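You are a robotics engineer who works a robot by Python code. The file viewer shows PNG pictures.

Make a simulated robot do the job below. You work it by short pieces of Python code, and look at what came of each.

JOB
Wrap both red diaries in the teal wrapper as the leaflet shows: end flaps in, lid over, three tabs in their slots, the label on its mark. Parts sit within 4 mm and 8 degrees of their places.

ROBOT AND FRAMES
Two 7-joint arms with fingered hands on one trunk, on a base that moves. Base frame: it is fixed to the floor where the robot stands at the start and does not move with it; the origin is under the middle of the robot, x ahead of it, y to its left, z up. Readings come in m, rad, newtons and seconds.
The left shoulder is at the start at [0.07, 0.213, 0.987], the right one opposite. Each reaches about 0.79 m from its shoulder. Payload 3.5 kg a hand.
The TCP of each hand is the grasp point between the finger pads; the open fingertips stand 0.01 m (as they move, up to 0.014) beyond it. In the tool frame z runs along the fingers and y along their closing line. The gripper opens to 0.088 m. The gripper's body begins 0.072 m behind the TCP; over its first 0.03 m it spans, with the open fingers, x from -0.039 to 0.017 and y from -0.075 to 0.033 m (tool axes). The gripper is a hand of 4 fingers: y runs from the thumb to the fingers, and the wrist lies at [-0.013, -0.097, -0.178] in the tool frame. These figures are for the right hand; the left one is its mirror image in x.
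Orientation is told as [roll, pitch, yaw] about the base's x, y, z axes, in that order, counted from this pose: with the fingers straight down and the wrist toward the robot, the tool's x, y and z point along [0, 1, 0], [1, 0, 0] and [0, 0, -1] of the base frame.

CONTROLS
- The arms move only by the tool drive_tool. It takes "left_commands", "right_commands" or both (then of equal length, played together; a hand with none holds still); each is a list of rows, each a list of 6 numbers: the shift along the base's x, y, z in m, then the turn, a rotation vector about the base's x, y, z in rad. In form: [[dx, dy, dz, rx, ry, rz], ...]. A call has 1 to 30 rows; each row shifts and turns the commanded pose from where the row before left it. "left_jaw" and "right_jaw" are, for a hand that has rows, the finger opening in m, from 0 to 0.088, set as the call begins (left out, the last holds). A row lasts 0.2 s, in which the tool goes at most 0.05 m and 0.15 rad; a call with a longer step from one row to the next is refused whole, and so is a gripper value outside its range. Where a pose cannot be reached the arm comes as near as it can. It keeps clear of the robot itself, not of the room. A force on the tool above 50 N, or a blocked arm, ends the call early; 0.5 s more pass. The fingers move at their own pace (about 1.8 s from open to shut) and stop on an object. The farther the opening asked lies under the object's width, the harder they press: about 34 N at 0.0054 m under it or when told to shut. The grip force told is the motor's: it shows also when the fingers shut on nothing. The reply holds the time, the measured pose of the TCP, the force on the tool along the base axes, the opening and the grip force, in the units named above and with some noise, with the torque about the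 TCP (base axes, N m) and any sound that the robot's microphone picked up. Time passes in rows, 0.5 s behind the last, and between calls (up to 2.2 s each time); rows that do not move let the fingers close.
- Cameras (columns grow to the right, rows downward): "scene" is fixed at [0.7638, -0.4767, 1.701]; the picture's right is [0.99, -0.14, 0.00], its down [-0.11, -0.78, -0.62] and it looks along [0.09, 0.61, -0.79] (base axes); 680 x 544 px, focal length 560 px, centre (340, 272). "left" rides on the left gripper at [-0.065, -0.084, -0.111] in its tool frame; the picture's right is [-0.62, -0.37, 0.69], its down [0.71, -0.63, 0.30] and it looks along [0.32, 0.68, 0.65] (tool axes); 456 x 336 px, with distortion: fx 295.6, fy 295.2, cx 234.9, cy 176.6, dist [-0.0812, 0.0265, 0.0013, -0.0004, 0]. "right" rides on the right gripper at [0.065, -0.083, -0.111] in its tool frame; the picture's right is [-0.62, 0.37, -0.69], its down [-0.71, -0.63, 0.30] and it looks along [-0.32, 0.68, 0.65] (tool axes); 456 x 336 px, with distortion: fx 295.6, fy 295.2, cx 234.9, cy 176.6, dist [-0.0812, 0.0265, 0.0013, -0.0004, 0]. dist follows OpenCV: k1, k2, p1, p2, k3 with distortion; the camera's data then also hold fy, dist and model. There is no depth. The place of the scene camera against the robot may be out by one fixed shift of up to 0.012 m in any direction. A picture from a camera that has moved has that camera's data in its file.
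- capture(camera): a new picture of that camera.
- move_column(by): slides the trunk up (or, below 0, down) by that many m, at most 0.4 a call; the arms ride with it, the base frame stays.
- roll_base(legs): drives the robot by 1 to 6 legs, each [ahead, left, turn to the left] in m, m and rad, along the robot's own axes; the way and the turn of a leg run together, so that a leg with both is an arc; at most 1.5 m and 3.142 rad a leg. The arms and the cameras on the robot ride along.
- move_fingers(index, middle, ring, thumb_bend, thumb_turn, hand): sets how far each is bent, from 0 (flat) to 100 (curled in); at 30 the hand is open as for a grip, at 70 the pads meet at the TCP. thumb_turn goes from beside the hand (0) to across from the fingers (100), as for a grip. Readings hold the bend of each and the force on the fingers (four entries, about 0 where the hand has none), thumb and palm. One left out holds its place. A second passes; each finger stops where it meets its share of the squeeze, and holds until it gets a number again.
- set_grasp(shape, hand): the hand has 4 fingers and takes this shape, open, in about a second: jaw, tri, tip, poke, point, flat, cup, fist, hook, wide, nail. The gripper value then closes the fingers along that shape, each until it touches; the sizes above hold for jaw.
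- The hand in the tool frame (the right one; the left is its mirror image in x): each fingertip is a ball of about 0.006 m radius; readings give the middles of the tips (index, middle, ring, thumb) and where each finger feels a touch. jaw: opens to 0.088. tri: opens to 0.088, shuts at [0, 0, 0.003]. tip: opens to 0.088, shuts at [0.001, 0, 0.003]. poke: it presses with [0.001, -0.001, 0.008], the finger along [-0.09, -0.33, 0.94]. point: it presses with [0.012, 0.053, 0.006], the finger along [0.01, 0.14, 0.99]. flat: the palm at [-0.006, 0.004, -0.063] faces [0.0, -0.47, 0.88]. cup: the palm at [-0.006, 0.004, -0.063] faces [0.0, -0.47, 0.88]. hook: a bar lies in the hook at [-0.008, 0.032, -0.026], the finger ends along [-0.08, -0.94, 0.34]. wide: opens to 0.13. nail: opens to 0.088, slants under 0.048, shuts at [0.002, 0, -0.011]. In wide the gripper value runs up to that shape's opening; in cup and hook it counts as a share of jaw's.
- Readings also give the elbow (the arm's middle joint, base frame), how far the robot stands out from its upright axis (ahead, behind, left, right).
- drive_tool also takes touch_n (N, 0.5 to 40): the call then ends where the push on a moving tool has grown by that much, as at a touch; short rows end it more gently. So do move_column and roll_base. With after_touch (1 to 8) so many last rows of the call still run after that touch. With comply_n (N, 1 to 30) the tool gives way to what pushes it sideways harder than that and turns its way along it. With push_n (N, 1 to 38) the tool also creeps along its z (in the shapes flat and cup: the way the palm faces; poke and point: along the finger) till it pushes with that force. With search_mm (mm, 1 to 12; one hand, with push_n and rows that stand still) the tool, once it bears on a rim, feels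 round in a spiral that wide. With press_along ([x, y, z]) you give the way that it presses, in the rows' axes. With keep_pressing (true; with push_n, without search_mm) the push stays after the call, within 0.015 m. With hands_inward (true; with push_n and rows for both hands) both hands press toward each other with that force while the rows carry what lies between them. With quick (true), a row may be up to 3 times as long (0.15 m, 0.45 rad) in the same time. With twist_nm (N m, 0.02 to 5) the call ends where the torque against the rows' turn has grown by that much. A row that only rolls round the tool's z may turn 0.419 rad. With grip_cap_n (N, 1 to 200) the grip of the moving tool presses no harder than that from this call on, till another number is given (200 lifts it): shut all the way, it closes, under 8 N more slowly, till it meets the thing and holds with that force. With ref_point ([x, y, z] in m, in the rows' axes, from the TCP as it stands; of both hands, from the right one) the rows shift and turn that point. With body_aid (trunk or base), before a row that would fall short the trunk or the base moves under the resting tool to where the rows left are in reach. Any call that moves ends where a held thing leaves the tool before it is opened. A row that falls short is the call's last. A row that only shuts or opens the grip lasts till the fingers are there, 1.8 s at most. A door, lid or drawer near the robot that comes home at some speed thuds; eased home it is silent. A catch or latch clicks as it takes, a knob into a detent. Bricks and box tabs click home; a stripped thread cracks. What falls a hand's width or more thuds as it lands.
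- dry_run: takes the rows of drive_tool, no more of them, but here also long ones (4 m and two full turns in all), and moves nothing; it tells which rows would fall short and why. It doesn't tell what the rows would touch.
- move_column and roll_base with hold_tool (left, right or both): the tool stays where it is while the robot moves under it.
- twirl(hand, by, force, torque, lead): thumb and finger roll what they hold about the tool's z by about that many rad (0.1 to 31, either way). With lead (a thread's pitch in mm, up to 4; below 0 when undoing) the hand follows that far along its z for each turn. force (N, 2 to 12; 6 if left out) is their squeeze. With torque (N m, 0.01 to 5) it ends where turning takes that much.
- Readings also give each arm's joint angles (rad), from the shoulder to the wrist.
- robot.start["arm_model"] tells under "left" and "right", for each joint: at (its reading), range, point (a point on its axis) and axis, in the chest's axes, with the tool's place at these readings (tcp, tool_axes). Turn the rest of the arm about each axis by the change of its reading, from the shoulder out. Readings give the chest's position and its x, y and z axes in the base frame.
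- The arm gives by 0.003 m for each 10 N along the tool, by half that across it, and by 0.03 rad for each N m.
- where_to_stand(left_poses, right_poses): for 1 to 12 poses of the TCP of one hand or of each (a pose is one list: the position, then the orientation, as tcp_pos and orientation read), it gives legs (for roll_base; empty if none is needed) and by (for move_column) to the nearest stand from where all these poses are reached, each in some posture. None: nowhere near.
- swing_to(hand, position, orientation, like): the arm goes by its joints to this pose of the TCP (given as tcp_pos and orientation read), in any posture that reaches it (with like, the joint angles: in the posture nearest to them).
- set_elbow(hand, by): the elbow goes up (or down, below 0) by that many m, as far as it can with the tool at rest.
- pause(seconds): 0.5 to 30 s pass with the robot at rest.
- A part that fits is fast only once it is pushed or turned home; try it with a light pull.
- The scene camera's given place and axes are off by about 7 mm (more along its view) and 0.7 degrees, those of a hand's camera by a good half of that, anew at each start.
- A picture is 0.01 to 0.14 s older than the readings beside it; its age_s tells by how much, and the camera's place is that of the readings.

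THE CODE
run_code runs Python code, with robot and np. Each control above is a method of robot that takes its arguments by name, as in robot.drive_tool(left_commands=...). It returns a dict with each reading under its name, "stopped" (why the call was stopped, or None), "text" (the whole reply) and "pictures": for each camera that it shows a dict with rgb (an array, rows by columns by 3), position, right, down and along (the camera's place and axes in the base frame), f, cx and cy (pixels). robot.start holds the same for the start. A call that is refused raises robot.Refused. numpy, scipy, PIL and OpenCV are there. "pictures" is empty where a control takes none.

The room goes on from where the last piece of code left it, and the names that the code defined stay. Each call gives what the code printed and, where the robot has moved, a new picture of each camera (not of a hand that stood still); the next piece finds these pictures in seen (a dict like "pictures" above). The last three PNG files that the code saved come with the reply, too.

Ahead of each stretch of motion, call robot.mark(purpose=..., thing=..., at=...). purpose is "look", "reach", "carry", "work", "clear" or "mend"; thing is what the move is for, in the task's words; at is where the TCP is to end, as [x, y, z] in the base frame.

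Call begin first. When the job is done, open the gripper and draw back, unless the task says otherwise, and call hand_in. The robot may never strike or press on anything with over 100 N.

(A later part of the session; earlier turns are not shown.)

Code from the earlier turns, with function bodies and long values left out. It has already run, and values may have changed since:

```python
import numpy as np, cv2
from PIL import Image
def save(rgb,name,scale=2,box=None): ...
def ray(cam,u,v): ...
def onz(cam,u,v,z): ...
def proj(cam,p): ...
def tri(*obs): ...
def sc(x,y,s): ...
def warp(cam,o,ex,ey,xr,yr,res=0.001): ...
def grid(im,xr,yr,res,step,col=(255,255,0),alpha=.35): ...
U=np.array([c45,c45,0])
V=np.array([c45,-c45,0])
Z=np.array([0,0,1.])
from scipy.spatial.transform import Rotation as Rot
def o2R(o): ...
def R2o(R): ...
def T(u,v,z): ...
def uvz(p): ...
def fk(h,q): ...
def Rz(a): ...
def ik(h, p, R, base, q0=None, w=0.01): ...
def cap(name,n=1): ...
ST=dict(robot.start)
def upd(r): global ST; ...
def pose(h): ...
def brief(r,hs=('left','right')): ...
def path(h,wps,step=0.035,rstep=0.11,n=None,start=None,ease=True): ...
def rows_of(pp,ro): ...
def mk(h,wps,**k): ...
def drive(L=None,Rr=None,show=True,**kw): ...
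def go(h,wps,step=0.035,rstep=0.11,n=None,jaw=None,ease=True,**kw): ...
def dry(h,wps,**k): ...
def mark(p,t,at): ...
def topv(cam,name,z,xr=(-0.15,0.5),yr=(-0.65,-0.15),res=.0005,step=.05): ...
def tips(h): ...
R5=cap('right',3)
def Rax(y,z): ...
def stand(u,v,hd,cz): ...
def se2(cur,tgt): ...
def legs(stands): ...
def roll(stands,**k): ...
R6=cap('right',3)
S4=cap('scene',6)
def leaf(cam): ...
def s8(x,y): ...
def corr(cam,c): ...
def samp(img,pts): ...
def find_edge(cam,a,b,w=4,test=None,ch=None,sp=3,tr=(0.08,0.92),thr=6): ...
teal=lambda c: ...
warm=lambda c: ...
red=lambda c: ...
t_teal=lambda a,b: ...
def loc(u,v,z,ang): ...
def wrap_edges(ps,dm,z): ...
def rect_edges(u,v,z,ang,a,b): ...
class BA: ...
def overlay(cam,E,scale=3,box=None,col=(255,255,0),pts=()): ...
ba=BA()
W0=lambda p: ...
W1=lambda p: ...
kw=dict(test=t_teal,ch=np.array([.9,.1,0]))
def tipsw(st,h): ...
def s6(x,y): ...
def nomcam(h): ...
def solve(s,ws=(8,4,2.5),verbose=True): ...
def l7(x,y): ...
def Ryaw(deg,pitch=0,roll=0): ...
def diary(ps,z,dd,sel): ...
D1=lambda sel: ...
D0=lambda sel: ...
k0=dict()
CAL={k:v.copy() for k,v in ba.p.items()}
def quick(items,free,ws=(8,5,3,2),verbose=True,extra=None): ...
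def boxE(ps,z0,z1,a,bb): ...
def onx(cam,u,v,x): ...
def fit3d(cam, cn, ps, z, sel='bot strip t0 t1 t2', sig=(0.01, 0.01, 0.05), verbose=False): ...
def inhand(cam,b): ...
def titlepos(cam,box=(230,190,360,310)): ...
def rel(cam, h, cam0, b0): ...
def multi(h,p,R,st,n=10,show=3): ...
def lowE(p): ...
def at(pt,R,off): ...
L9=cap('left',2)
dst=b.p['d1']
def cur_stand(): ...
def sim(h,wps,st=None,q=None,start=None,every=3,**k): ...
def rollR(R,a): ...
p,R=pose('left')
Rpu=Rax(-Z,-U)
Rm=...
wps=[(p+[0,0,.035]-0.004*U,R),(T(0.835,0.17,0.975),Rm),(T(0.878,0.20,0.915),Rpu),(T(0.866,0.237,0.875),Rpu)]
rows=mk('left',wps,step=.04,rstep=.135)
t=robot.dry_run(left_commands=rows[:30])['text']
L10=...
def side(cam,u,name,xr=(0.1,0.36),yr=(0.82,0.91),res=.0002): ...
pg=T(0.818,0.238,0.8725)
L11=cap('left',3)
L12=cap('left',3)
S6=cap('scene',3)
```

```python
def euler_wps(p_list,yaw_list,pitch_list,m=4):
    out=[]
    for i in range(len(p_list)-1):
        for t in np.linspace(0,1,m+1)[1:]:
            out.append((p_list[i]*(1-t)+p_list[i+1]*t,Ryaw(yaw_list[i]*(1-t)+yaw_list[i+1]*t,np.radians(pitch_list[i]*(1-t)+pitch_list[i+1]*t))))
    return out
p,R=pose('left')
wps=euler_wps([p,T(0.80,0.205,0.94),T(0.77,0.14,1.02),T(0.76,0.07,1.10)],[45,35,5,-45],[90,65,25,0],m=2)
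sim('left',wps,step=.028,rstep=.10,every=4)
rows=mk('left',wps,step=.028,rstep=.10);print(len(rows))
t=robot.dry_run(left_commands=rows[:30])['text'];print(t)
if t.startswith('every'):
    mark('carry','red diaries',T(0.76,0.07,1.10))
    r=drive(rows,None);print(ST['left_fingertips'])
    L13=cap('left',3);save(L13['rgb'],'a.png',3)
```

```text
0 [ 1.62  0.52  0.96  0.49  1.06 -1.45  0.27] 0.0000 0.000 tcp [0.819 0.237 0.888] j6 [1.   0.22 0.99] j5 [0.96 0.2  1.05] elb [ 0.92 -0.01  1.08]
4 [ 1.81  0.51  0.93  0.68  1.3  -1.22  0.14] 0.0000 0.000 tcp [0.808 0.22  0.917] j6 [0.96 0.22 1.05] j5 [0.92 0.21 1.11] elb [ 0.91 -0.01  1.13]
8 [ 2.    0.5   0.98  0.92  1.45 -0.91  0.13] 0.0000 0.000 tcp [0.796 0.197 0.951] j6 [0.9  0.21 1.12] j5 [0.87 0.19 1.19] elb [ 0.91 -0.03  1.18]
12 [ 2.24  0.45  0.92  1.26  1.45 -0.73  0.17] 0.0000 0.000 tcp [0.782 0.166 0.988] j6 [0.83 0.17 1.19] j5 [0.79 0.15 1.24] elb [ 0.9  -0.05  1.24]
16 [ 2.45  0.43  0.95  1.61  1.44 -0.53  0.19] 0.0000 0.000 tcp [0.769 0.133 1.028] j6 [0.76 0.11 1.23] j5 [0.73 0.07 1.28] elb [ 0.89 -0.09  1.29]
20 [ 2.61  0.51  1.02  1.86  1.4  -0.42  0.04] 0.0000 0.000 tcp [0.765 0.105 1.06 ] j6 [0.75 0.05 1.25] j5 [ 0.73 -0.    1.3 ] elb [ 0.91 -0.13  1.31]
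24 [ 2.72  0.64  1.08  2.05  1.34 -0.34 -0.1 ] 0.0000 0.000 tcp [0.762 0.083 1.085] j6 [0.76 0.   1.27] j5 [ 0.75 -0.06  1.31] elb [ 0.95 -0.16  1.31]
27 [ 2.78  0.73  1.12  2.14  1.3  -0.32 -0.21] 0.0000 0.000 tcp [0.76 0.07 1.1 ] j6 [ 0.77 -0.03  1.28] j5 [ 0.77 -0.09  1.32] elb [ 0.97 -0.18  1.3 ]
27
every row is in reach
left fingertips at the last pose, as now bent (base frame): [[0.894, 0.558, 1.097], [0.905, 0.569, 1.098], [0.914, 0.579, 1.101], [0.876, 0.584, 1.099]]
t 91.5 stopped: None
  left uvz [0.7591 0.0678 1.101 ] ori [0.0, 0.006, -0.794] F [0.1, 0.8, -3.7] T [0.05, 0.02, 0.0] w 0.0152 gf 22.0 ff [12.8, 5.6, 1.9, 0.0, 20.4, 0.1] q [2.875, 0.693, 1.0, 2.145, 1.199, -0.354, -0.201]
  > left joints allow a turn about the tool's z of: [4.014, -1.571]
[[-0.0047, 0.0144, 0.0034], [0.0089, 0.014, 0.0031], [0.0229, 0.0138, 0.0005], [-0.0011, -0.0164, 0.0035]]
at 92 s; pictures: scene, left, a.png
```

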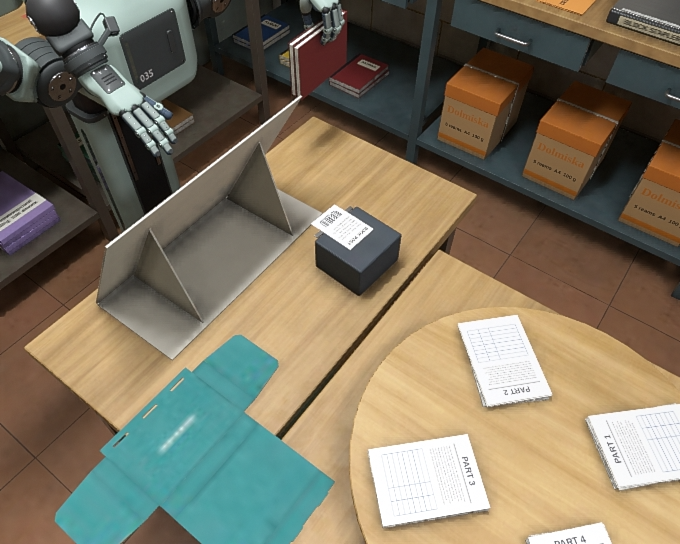

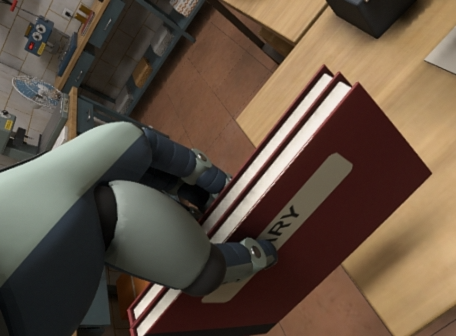

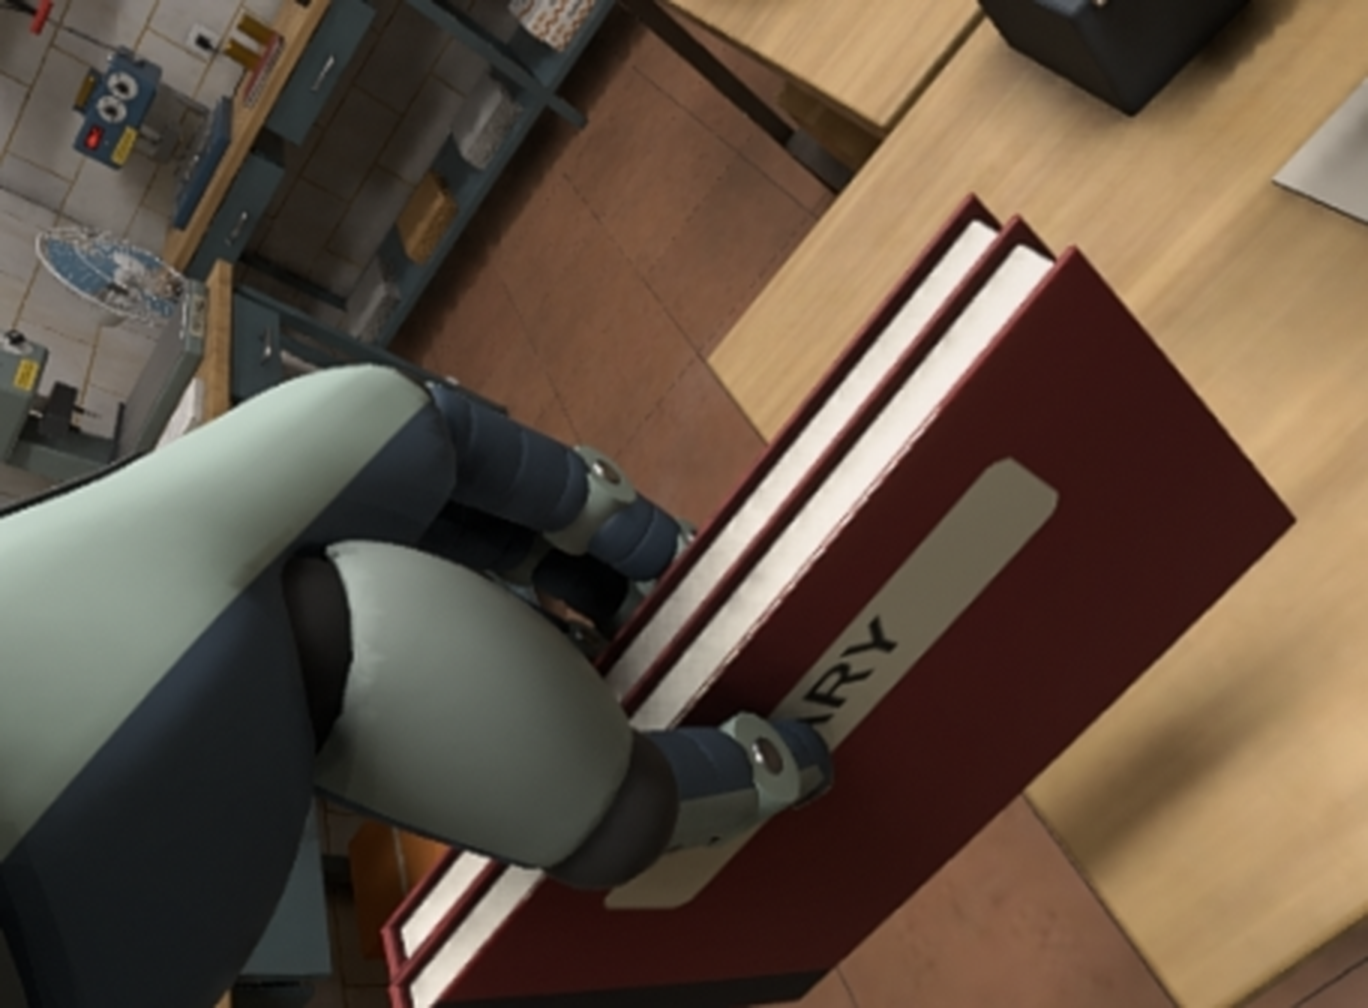

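```python
R6c=corr(R6,CAL['R'])
print(uvz(onz(R6c,*sc(882,266,3),0.02)),uvz(onz(R6c,*sc(738,23,3),0.02)))
qL=np.array(ST['left_joint angles'])
for s in [(-0.44,0.68,32),(-0.44,0.72,40)]:
    st=stand(*s,1.086);Rb=Rz(st[2]);tb=np.array([st[0],st[1],st[3]])
    a,Rr_,_=fk('left',qL);p0=Rb@a+tb;R0_=Rb@Rr_
    print(s,uvz(p0))
    wps=euler_wps([p0,T(0.03,0.45,1.05),T(0.05,0.38,0.97),T(0.055,0.365,0.895)],[s[2],-20,-45,-45],[0,10,45,78],m=2)
    sim('left',wps,st=st,q=qL,start=(p0,R0_),step=.028,rstep=.10,every=4)
```

```text
[-0.7886  2.5229  0.02  ] [0.0596 2.6919 0.02  ]
(-0.44, 0.68, 32) [0.0076 0.5966 1.1037]
0 [ 2.88  0.69  1.    2.14  1.2  -0.35 -0.2 ] 0.0000 0.000 tcp [0.008 0.597 1.104] j6 [-0.08  0.56  1.28] j5 [-0.14  0.55  1.32] elb [-0.21  0.34  1.32]
4 [ 2.88  0.9   0.92  2.12  1.17 -0.4  -0.61] 0.0000 0.000 tcp [0.014 0.555 1.089] j6 [-0.06  0.5   1.27] j5 [-0.12  0.49  1.31] elb [-0.21  0.29  1.28]
8 [ 2.89  1.05  0.8   1.99  1.19 -0.55 -1.17] 0.0000 0.000 tcp [0.022 0.501 1.07 ] j6 [-0.02  0.44  1.26] j5 [-0.08  0.43  1.3 ] elb [-0.21  0.26  1.24]
12 [ 2.84  1.    0.63  1.77  1.26 -0.74 -1.83] 0.0000 0.000 tcp [0.032 0.44  1.042] j6 [0.02 0.39 1.24] j5 [-0.02  0.4   1.29] elb [-0.2   0.27  1.25]
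16 [ 2.68  0.76  0.49  1.7   1.28 -0.69 -2.16] 0.0000 0.000 tcp [0.045 0.398 0.993] j6 [0.06 0.42 1.19] j5 [0.02 0.45 1.25] elb [-0.16  0.33  1.27]
20 [ 2.51  0.6   0.44  1.77  1.27 -0.48 -2.15] 0.0000 0.000 tcp [0.052 0.375 0.949] j6 [0.06 0.46 1.13] j5 [0.04 0.5  1.19] elb [-0.13  0.37  1.27]
24 [ 2.29  0.42  0.42  1.76  1.3  -0.33 -1.99] 0.0000 0.000 tcp [0.054 0.368 0.911] j6 [0.07 0.5  1.06] j5 [0.05 0.55 1.11] elb [-0.08  0.43  1.25]
26 [ 2.19  0.34  0.4   1.73  1.33 -0.29 -1.93] 0.0000 0.000 tcp [0.055 0.365 0.895] j6 [0.07 0.52 1.03] j5 [0.05 0.57 1.07] elb [-0.07  0.46  1.23]
(-0.44, 0.72, 40) [-0.0084  0.5751  1.1037]
0 [ 2.88  0.69  1.    2.14  1.2  -0.35 -0.2 ] 0.0000 0.000 tcp [-0.008  0.575  1.104] j6 [-0.1   0.55  1.28] j5 [-0.16  0.55  1.32] elb [-0.26  0.35  1.32]
4 [ 2.85  0.85  0.93  2.1   1.14 -0.39 -0.59] 0.0000 0.000 tcp [0.001 0.545 1.091] j6 [-0.08  0.5   1.27] j5 [-0.14  0.5   1.31] elb [-0.26  0.31  1.28]
8 [ 2.82  0.96  0.84  1.96  1.09 -0.52 -1.08] 0.0000 0.000 tcp [0.012 0.507 1.075] j6 [-0.04  0.45  1.26] j5 [-0.1   0.45  1.31] elb [-0.26  0.29  1.26]
12 [ 2.76  0.92  0.68  1.72  1.08 -0.77 -1.69] 0.0000 0.000 tcp [0.027 0.459 1.055] j6 [0.   0.39 1.25] j5 [-0.05  0.4   1.29] elb [-0.24  0.3   1.26]
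16 [ 2.63  0.66  0.48  1.56  1.11 -0.87 -2.12] 0.0000 0.000 tcp [0.039 0.417 1.012] j6 [0.05 0.41 1.21] j5 [0.01 0.44 1.27] elb [-0.2   0.36  1.28]
20 [ 2.52  0.49  0.37  1.6   1.09 -0.69 -2.3 ] 0.0000 0.000 tcp [0.05  0.38  0.969] j6 [0.06 0.44 1.16] j5 [0.03 0.48 1.21] elb [-0.17  0.4   1.29]
24 [ 2.35  0.33  0.36  1.65  1.13 -0.47 -2.14] 0.0000 0.000 tcp [0.053 0.372 0.928] j6 [0.07 0.49 1.09] j5 [0.04 0.53 1.14] elb [-0.13  0.45  1.27]
28 [ 2.17  0.17  0.31  1.61  1.19 -0.35 -2.02] 0.0000 0.000 tcp [0.055 0.365 0.895] j6 [0.07 0.52 1.03] j5 [0.05 0.57 1.07] elb [-0.09  0.49  1.23]
at 92 s; pictures: none, as the robot has not moved
```

```python
mark('carry','red diaries',T(0.0,0.58,1.10))
r=roll([(0.46,-0.425,-45),(-0.05,-0.43,-45),(-0.45,-0.05,15),(-0.44,0.72,38)])
print(ST['left_fingertips'])
L14=cap('left',3);save(L14['rgb'],'a.png',3)
```

```text
[[-0.072 -0.119  0.005]
 [-0.005 -0.51   0.   ]
 [ 0.135 -0.562  1.047]
 [ 0.256 -0.732  0.401]]
t 142.4 stopped: None
  left uvz [0.0052 0.5834 1.1   ] ori [0.0, 0.006, 0.657] F [0.1, 0.2, -2.9] T [-0.02, 0.01, 0.0] w 0.0151 gf 20.5 ff [10.9, 5.8, 2.5, 0.0, 19.3, 0.0] q [2.876, 0.693, 0.998, 2.147, 1.199, -0.354, -0.199]
  right uvz [-0.0972  0.9962  1.1001] ori [-0.007, 0.003, 0.658] F [-0.2, -0.7, -0.1] T [0.01, 0.01, 0.0] w 0.0807 gf 0.0 ff [0.1, 0.0, 0.1, 0.0, 0.0, 0.0] q [2.96, 0.962, 1.108, 2.306, 1.431, -0.412, -0.298]
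  > cut short: leg 3
base uv [-0.4318  0.7122] 37.872510258147415 [0.468, 0.265, 0.456, 0.51] [0.4995, -0.7245, 1.085]
[[-0.0028, 0.014, 0.0038], [0.0089, 0.014, 0.0031], [0.0234, 0.0131, 0.0008], [-0.0009, -0.0168, 0.0021]]
at 142 s; pictures: scene, right, left, a.png
```

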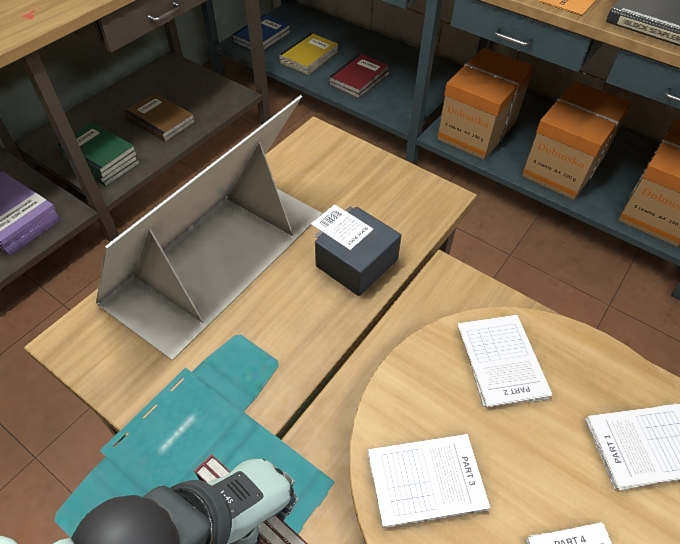

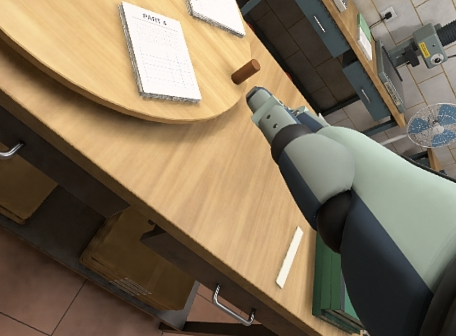

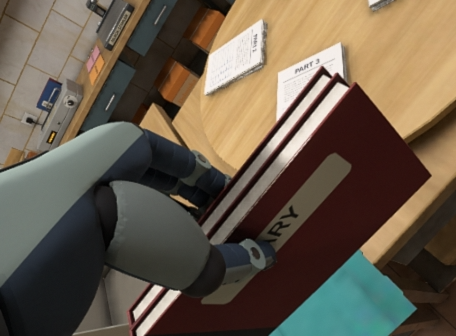

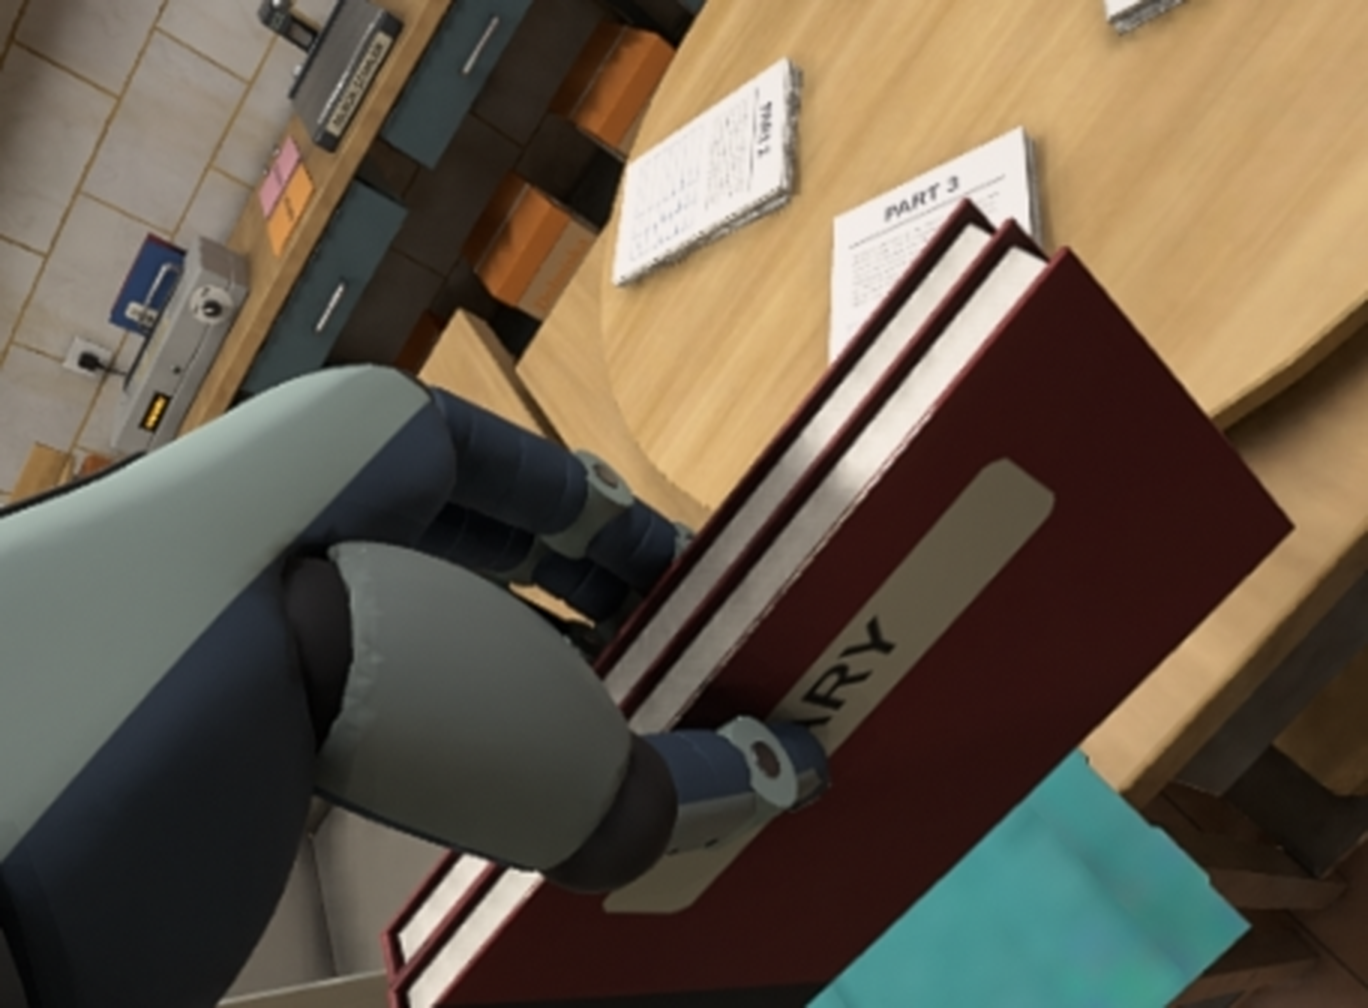

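```python
ba.add('d2',[.782,.235,-.005])
D2=lambda sel:(lambda p:diary(p['d2'],p['dz'][0],p['dd'],sel))
ba.items+=[(L9,'L',D2('bot strip t0 t1 t2'),k0),(L10,'L',D2('bot fore top t0 t1 t3'),k0)]
ba.p['dz']=np.array([.883,.872]);ba.p['d2']=np.array([.782,.235,-.005])
ba.solve(ws=(6,4,3,2))
CAL={k:v.copy() for k,v in ba.p.items()}
```

```text
[(119, 0.34), (56, 0.45), (59, 0.4), (62, 1.42), (15, 0.19), (111, 0.24), (82, 0.24), (53, 0.48), (18, 0.34), (80, 0.26), (144, 0.06), (38, 0.13), (120, 0.11), (41, 0.1), (48, 0.4), (23, 0.14), (85, 0.05), (119, 0.08)]
S [ 0.0086 -0.0051  0.0027 -0.0102  0.0062  0.0016] +- [0.0046 0.0034 0.0014 0.003  0.0042 0.0027]
R [ 0.0061 -0.0002 -0.0022 -0.0011 -0.0061  0.0069] +- [0.0006 0.0005 0.0008 0.0018 0.0024 0.0019]
L [ 0.001   0.0011  0.     -0.0038 -0.0023 -0.0025] +- [0.0003 0.0003 0.0005 0.0011 0.001  0.0012]
zw [0.8599] +- [0.0005]
dm [0.0887 0.0734 0.0588 0.1914 0.2404 0.     0.     0.     0.    ] +- [0.0002 0.0003 0.0003 0.0004 0.0008 0.01   0.01   0.01   0.01  ]
w0 [ 0.2242  0.3468 -0.0072] +- [0.0005 0.0004 0.0021]
w1 [ 0.0557  0.332  -0.007 ] +- [0.0005 0.0005 0.0018]
dd [ 0.0577  0.0845  0.0148  0.0197  0.0413 -0.0423  0.0597] +- [0.0002 0.0002 0.0002 0.0002 0.0002 0.0003 0.0004]
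dz [0.8824 0.8704] +- [0.0002 0.0006]
d1 [0.6522 0.2395 0.0484] +- [0.0003 0.0001 0.0026]
d0 [ 0.6722  0.2311 -0.0061] +- [0.0003 0.0002 0.0045]
d2 [ 0.7809  0.2355 -0.003 ] +- [0.0003 0.0001 0.0026]
at 142 s; pictures: none, as the robot has not moved
```

```python
w1=CAL['w1'];fw=loc(w1[0],w1[1],0.8605,w1[2]);e1=fw(1,0)-fw(0,0);e2=fw(0,1)-fw(0,0)
w0=CAL['w0'];f0=loc(w0[0],w0[1],0.8605,w0[2])
xr=(-0.2,0.2);yr=(-0.25,0.08)
a=grid(warp(corr(R5,CAL['R']),fw(0,0),e1,-e2,xr,yr,.0003),xr,yr,.0003,.01,alpha=.15);Image.fromarray(a).save('a.png')
a=grid(warp(corr(S4,CAL['S']),fw(0,0),e1,-e2,xr,yr,.0003),xr,yr,.0003,.01,alpha=.15);Image.fromarray(a).save('b.png')
def camM(c): 
    M=np.stack([c['right'],c['down'],c['along']],1);u_,_,vt=np.linalg.svd(M);return u_@vt
def toolfromcam(c,h):
    n=nomcam(h);R=camM(c)@camM(n).T;return np.array(c['position'])-R@n['position'],R
def dloc(sel):
    E=np.array(diary([0,0,0],0,CAL['dd'],sel));return uvz(E)*[1,-1,1]   # right-handed: (U,-V,Z)
BU=np.stack([U,-V,Z],1)
def fit6(cam,cn,Eloc,p0,R0_,ws=(10,6,4,2.5),kw=k0,sig=(.01,)*3+(.1,)*3,verbose=False,more=()):
    fn=lambda p,E=Eloc:(E@(Rot.from_rotvec(p['x'][3:]).as_matrix()@R0_).T+p0+p['x'][:3])
    items=[(cam,cn,fn,kw)]+[(c,n,(lambda p,E=E:fn(p,E)),k) for c,n,E,k in more]
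    b=quick(items,dict(x=(np.zeros(6),sig)),ws=ws,verbose=verbose)
    return p0+b.p['x'][:3],Rot.from_rotvec(b.p['x'][3:]).as_matrix()@R0_,b
d2=CAL['d2'];pD=T(d2[0],d2[1],.8824);RD=Rz(d2[2])@BU
EL=dloc('bot fore top t0 t1 t3')
pT,RT=toolfromcam(L11,'left')
for c in(L11,L12,L13,L14):
    p_,R_=toolfromcam(c,'left')
    pD=p_+R_@RT.T@(pD-pT);RD=R_@RT.T@RD;pT,RT=p_,R_
    pD,RD,b=fit6(c,'L',EL,pD,RD,ws=(16,10,6,4,2.5))
    hp,hR=RT.T@(pD-pT),RT.T@RD
    print(hp,np.degrees(Rot.from_matrix(hR@(Rpu.T@BU).T).as_rotvec()).round(2))
Image.fromarray(b.draw(0,3)).save('c.png')
```

```text
[ 0.0024 -0.0122  0.0358] [0.1  0.3  0.13]
[ 0.0005 -0.0103  0.0366] [-2.64 -0.72 -3.09]
[ 0.0007 -0.0116  0.0373] [-1.21 -0.94 -3.19]
[ 0.0015 -0.0124  0.0372] [-0.24 -0.49 -3.99]
at 142 s; pictures: a.png, b.png, c.png
```

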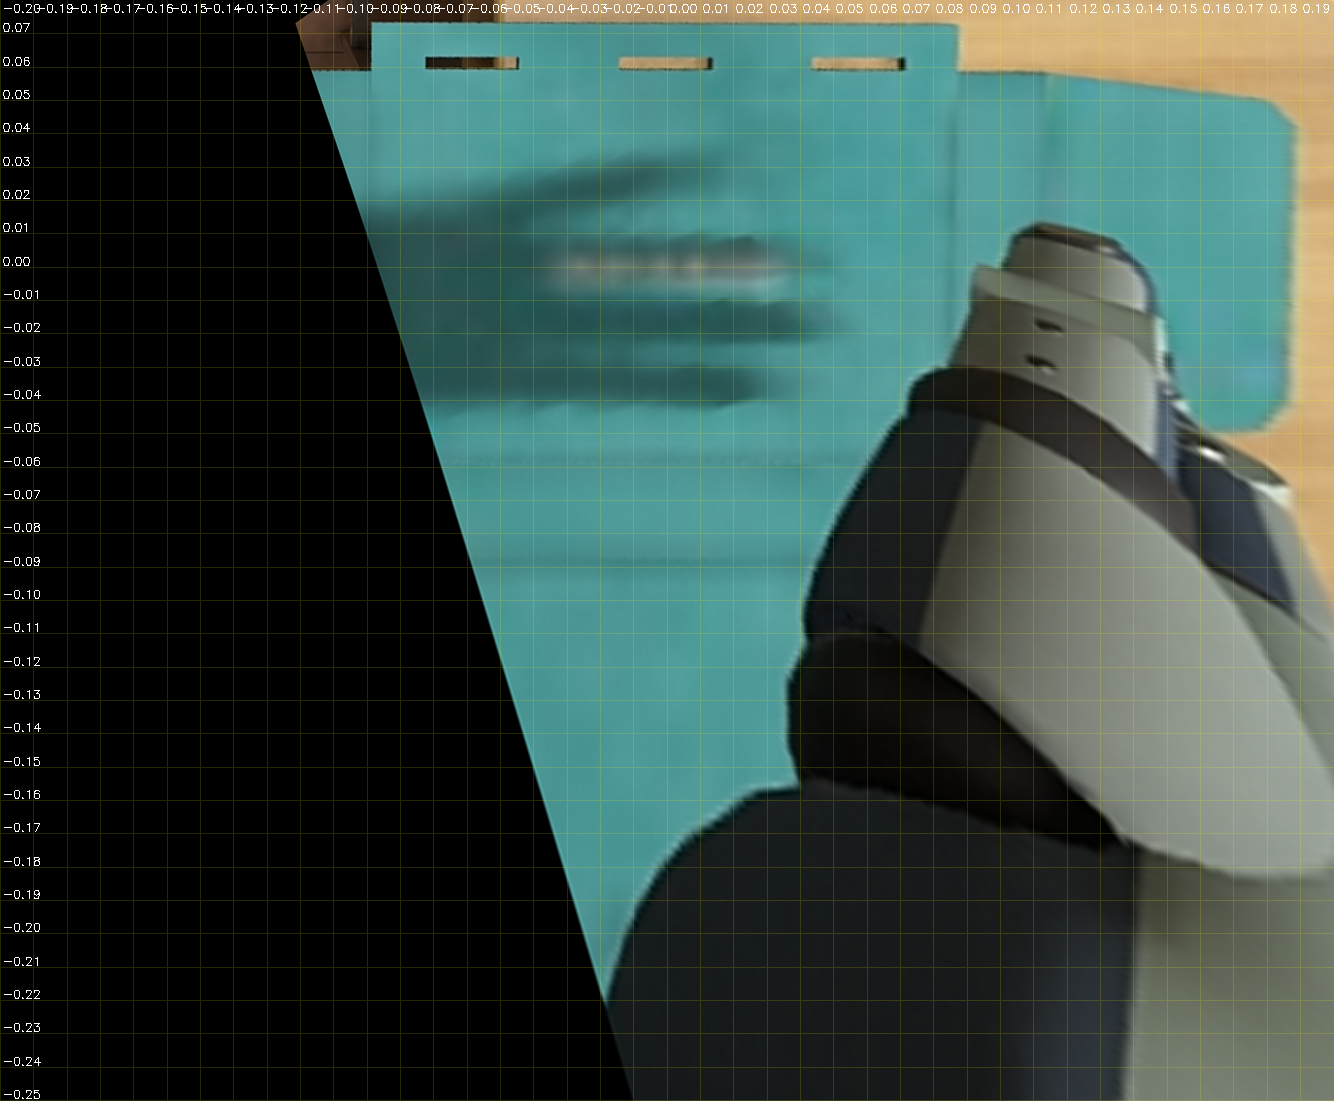

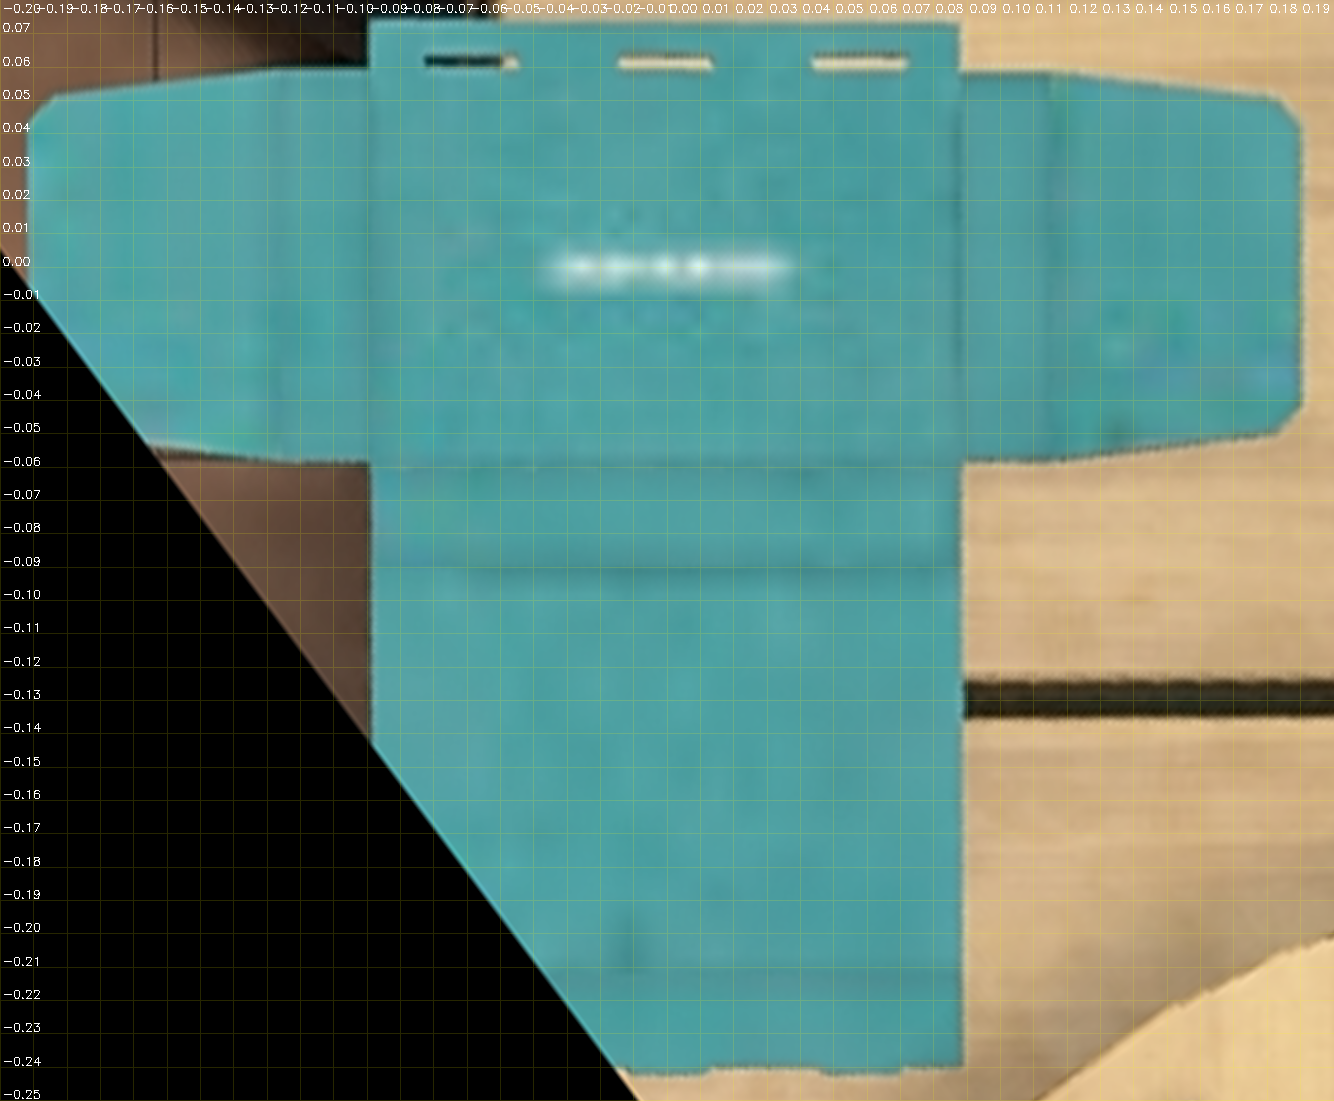

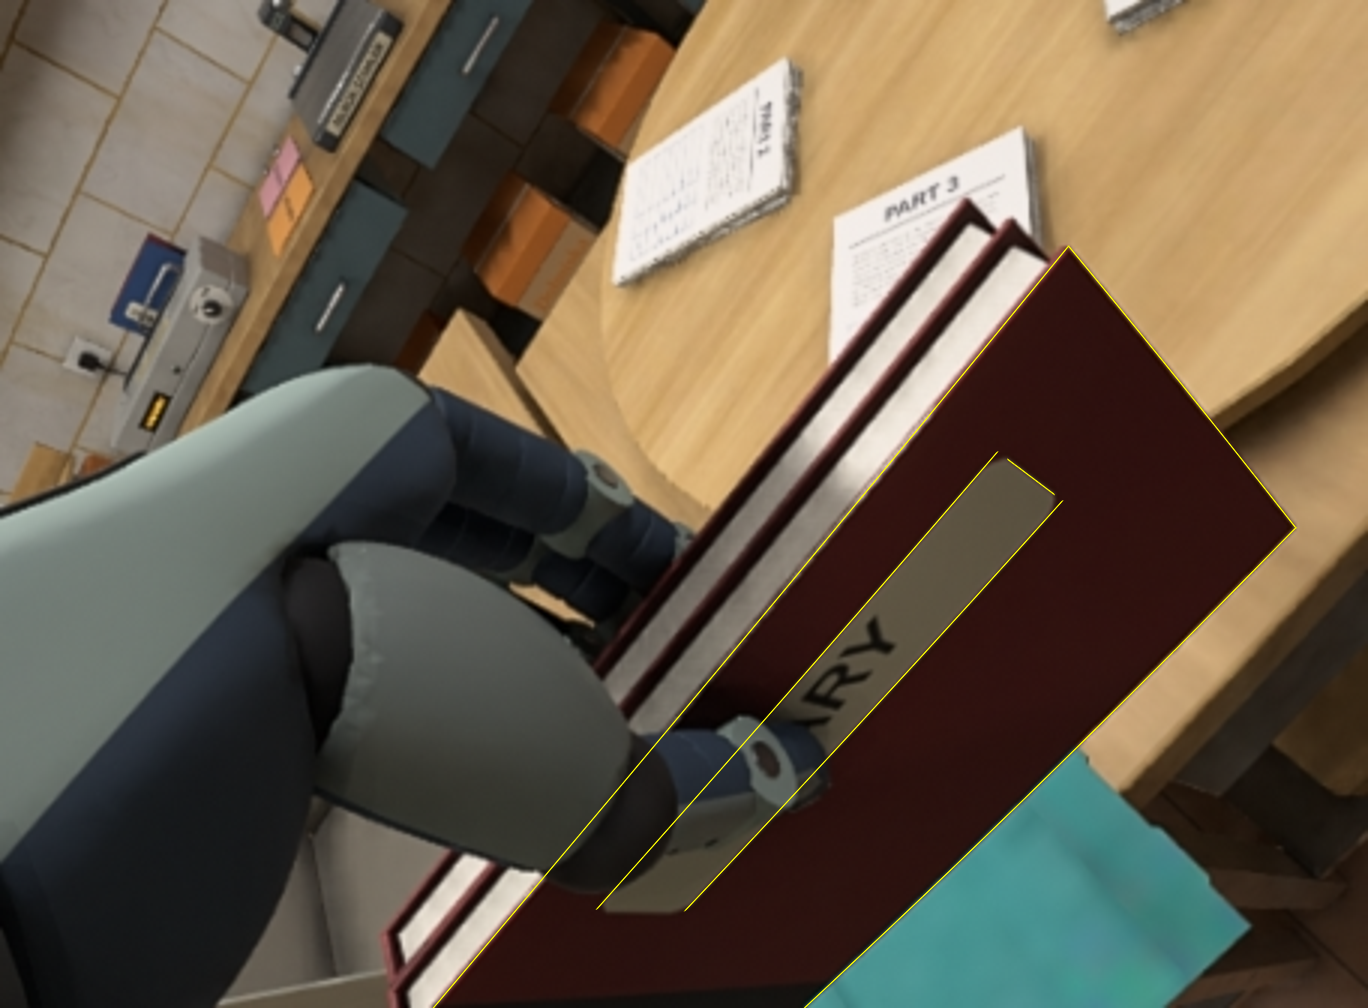

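```python
nl=corr(nomcam('left'),CAL['L'])
for xo in(.006,.008):print('PIP',onx(nl,*sc(605,470,3),-.005-xo),'DIP',onx(nl,*sc(682,538,3),-.005-xo))
RD0=np.stack([e2,e1,Z],1);FE=np.array([-.0577,0,-.023])
def Ry(a): return Rot.from_rotvec([0,a,0]).as_matrix()
def tool_for(alpha,a,b_,h):
    RDt=RD0@Ry(-np.radians(alpha));pDt=fw(a,b_,h)-RDt@FE
    RTt=RDt@hR.T;return pDt-RTt@hp,RTt
pt,Rt=tool_for(18,0,-.0567,.022);print(uvz(pt),np.degrees(R2o(Rt)))
p,R=pose('left')
wps=euler_wps([p,T(0.03,0.45,1.05),T(0.05,0.38,0.98)],[37.6,-20,-45],[0,10,45],m=2)+[(pt,Rt)]
rows=mk('left',wps,step=.028,rstep=.105);print(len(rows))
t=robot.dry_run(left_commands=rows[:30])['text'];print(t)
if t.startswith('every'):
    mark('carry','red diaries',pt-[0,0,.022])
    r=drive(rows,None);print(ST['left_fingertips'])
    L15=cap('left',3);save(L15['rgb'],'a.png',3)
```

```text
PIP [-0.011   0.0333 -0.025 ] DIP [-0.011   0.0207 -0.0124]
PIP [-0.013   0.0289 -0.0282] DIP [-0.013   0.0168 -0.016 ]
[0.0528 0.3622 0.9219] [-11.7603  71.834  -58.2794]
25
every row is in reach
left fingertips at the last pose, as now bent (base frame): [[0.592, -0.136, 0.907], [0.602, -0.128, 0.906], [0.614, -0.12, 0.907], [0.591, -0.127, 0.936]]
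t 147.8 stopped: None
  left uvz [0.0544 0.3613 0.9215] ori [-0.2, 1.251, -1.015] F [-0.9, 0.3, -4.2] T [-0.09, -0.1, 0.02] w 0.0154 gf 21.0 ff [12.8, 5.5, 3.3, 0.1, 18.2, 0.0] q [2.323, 0.286, 0.319, 1.717, 1.19, -0.41, -2.128]
  > left joints allow a turn about the tool's z of: [1.047, -2.094]
[[-0.0064, 0.0142, 0.0031], [0.0089, 0.014, 0.0031], [0.0234, 0.0131, 0.0008], [0.0003, -0.0174, 0.003]]
at 148 s; pictures: scene, left, a.png
```

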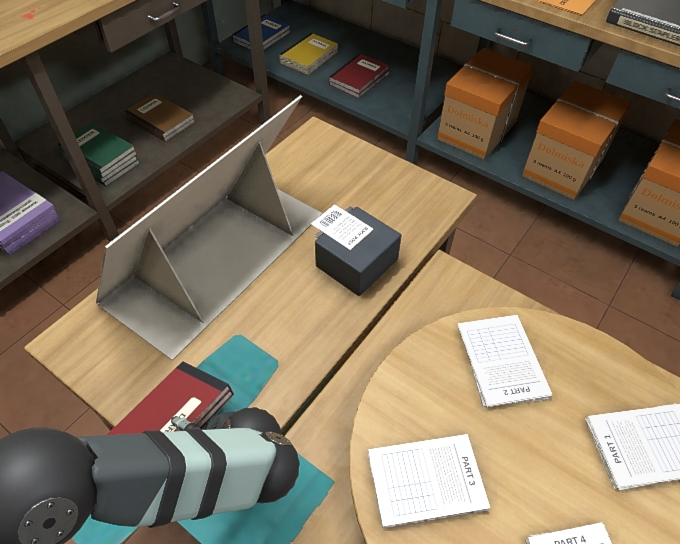

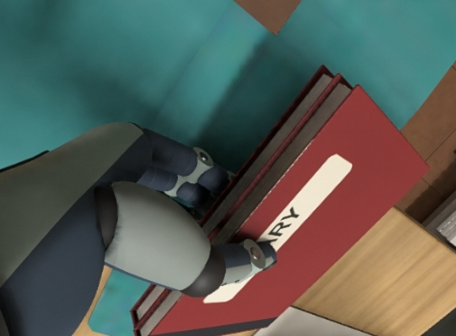

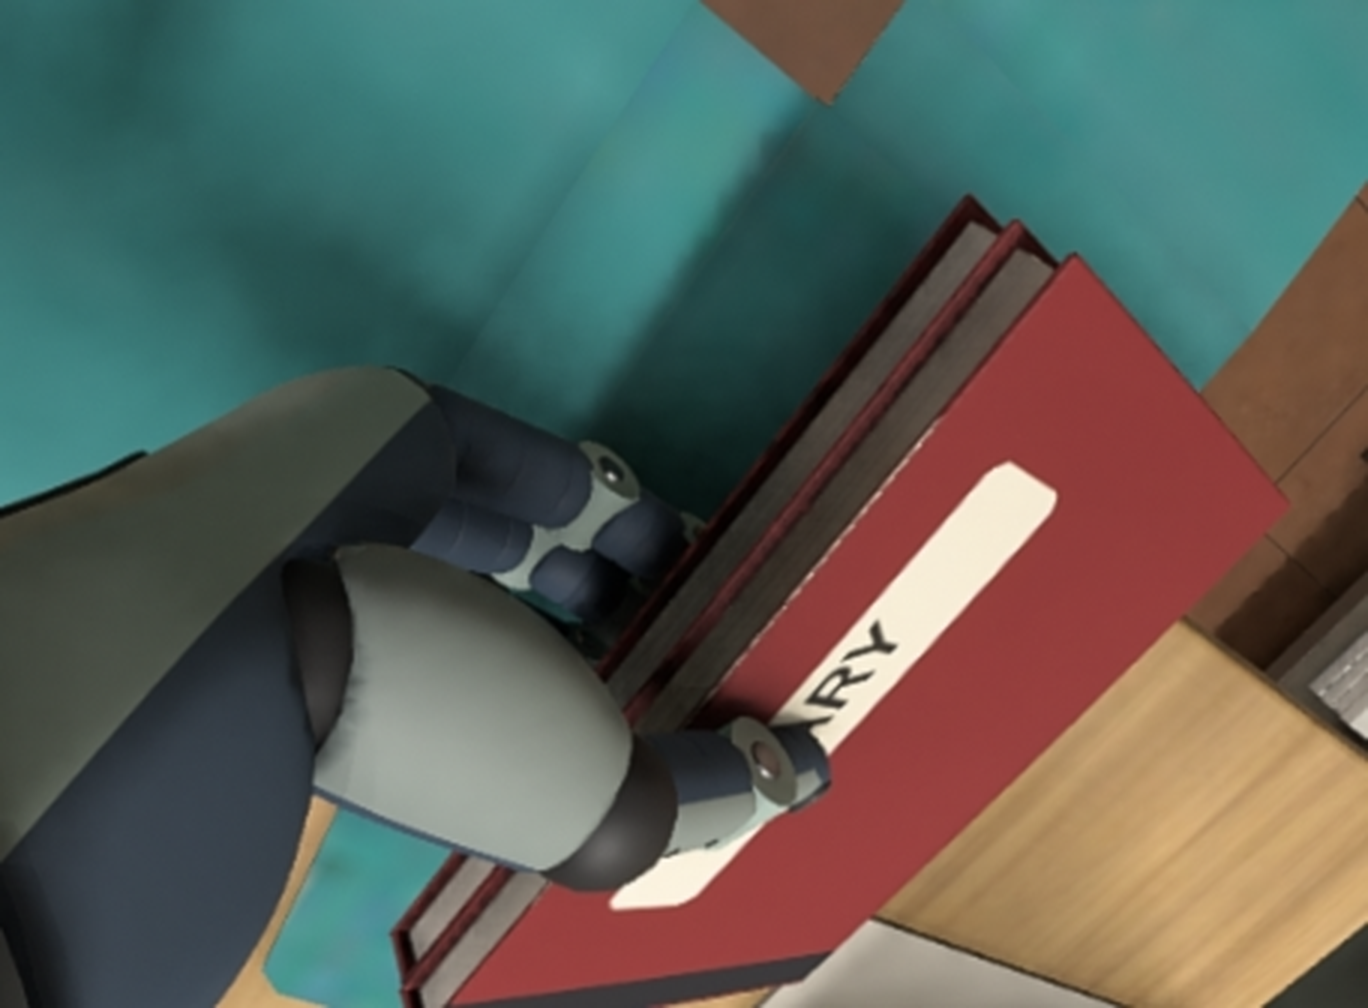

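```python
def held(c):
    global hp,hR,pD,RD,pT,RT
    pT,RT=toolfromcam(c,'left');pD,RD,b=fit6(c,'L',EL,pT+RT@hp,RT@hR,ws=(12,8,4,2.5));hp,hR=RT.T@(pD-pT),RT.T@RD;return b
b=held(L15);print(hp,np.degrees(Rot.from_matrix(hR@(Rpu.T@BU).T).as_rotvec()).round(2))
def wl(P,f=None):
    f=f or fw;o=f(0,0);a=f(1,0)-o;b_=f(0,1)-o;P=np.array(P)-o;return np.stack([P@a,P@b_,P[...,2]],-1)
print('front-bottom corners',wl(np.array([[-.0577,-.0845,-.023],[-.0577,.0845,-.023]])@RD.T+pD),'tilt',np.degrees(np.arcsin(RD[2,0])))
bw=quick([(L15,'L',W1,kw)],dict(w1=(w1,[.005,.005,.02])),ws=(6,4,2.5))
E=[(pD+RD@np.array(a),pD+RD@np.array(c)) for a,c in [((.0577,-.0845,-.023),(.0577,.0845,-.023)),((.0577,-.0845,-.0115),(.0577,.0845,-.0115)),((.0577,-.0845,-.023),(.0577,-.0845,0)),((.0577,.0845,-.023),(.0577,.0845,0))]]
Lc=corr(L15,CAL['L'])
Image.fromarray(overlay(Lc,list(b.items[0][2]({**CAL,**b.p}))+E+W1(CAL),3)).save('a.png')
S7=cap('scene',3);Sc=corr(S7,CAL['S'])
Image.fromarray(overlay(Sc,list(b.items[0][2]({**CAL,**b.p}))+W1(CAL),6,(90,320,300,480))).save('b.png')
```

```text
[ 0.0005 -0.0112  0.0365] [-3.48 -2.08 -2.69]
front-bottom corners [[-0.087  -0.0525  0.0204]
 [ 0.0819 -0.0554  0.0154]] tilt 21.55326041070383
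[(22, 0.59)]
w1 [ 0.055   0.3308 -0.0004] +- [0.0014 0.0017 0.0162]
at 148 s; pictures: a.png, b.png
```

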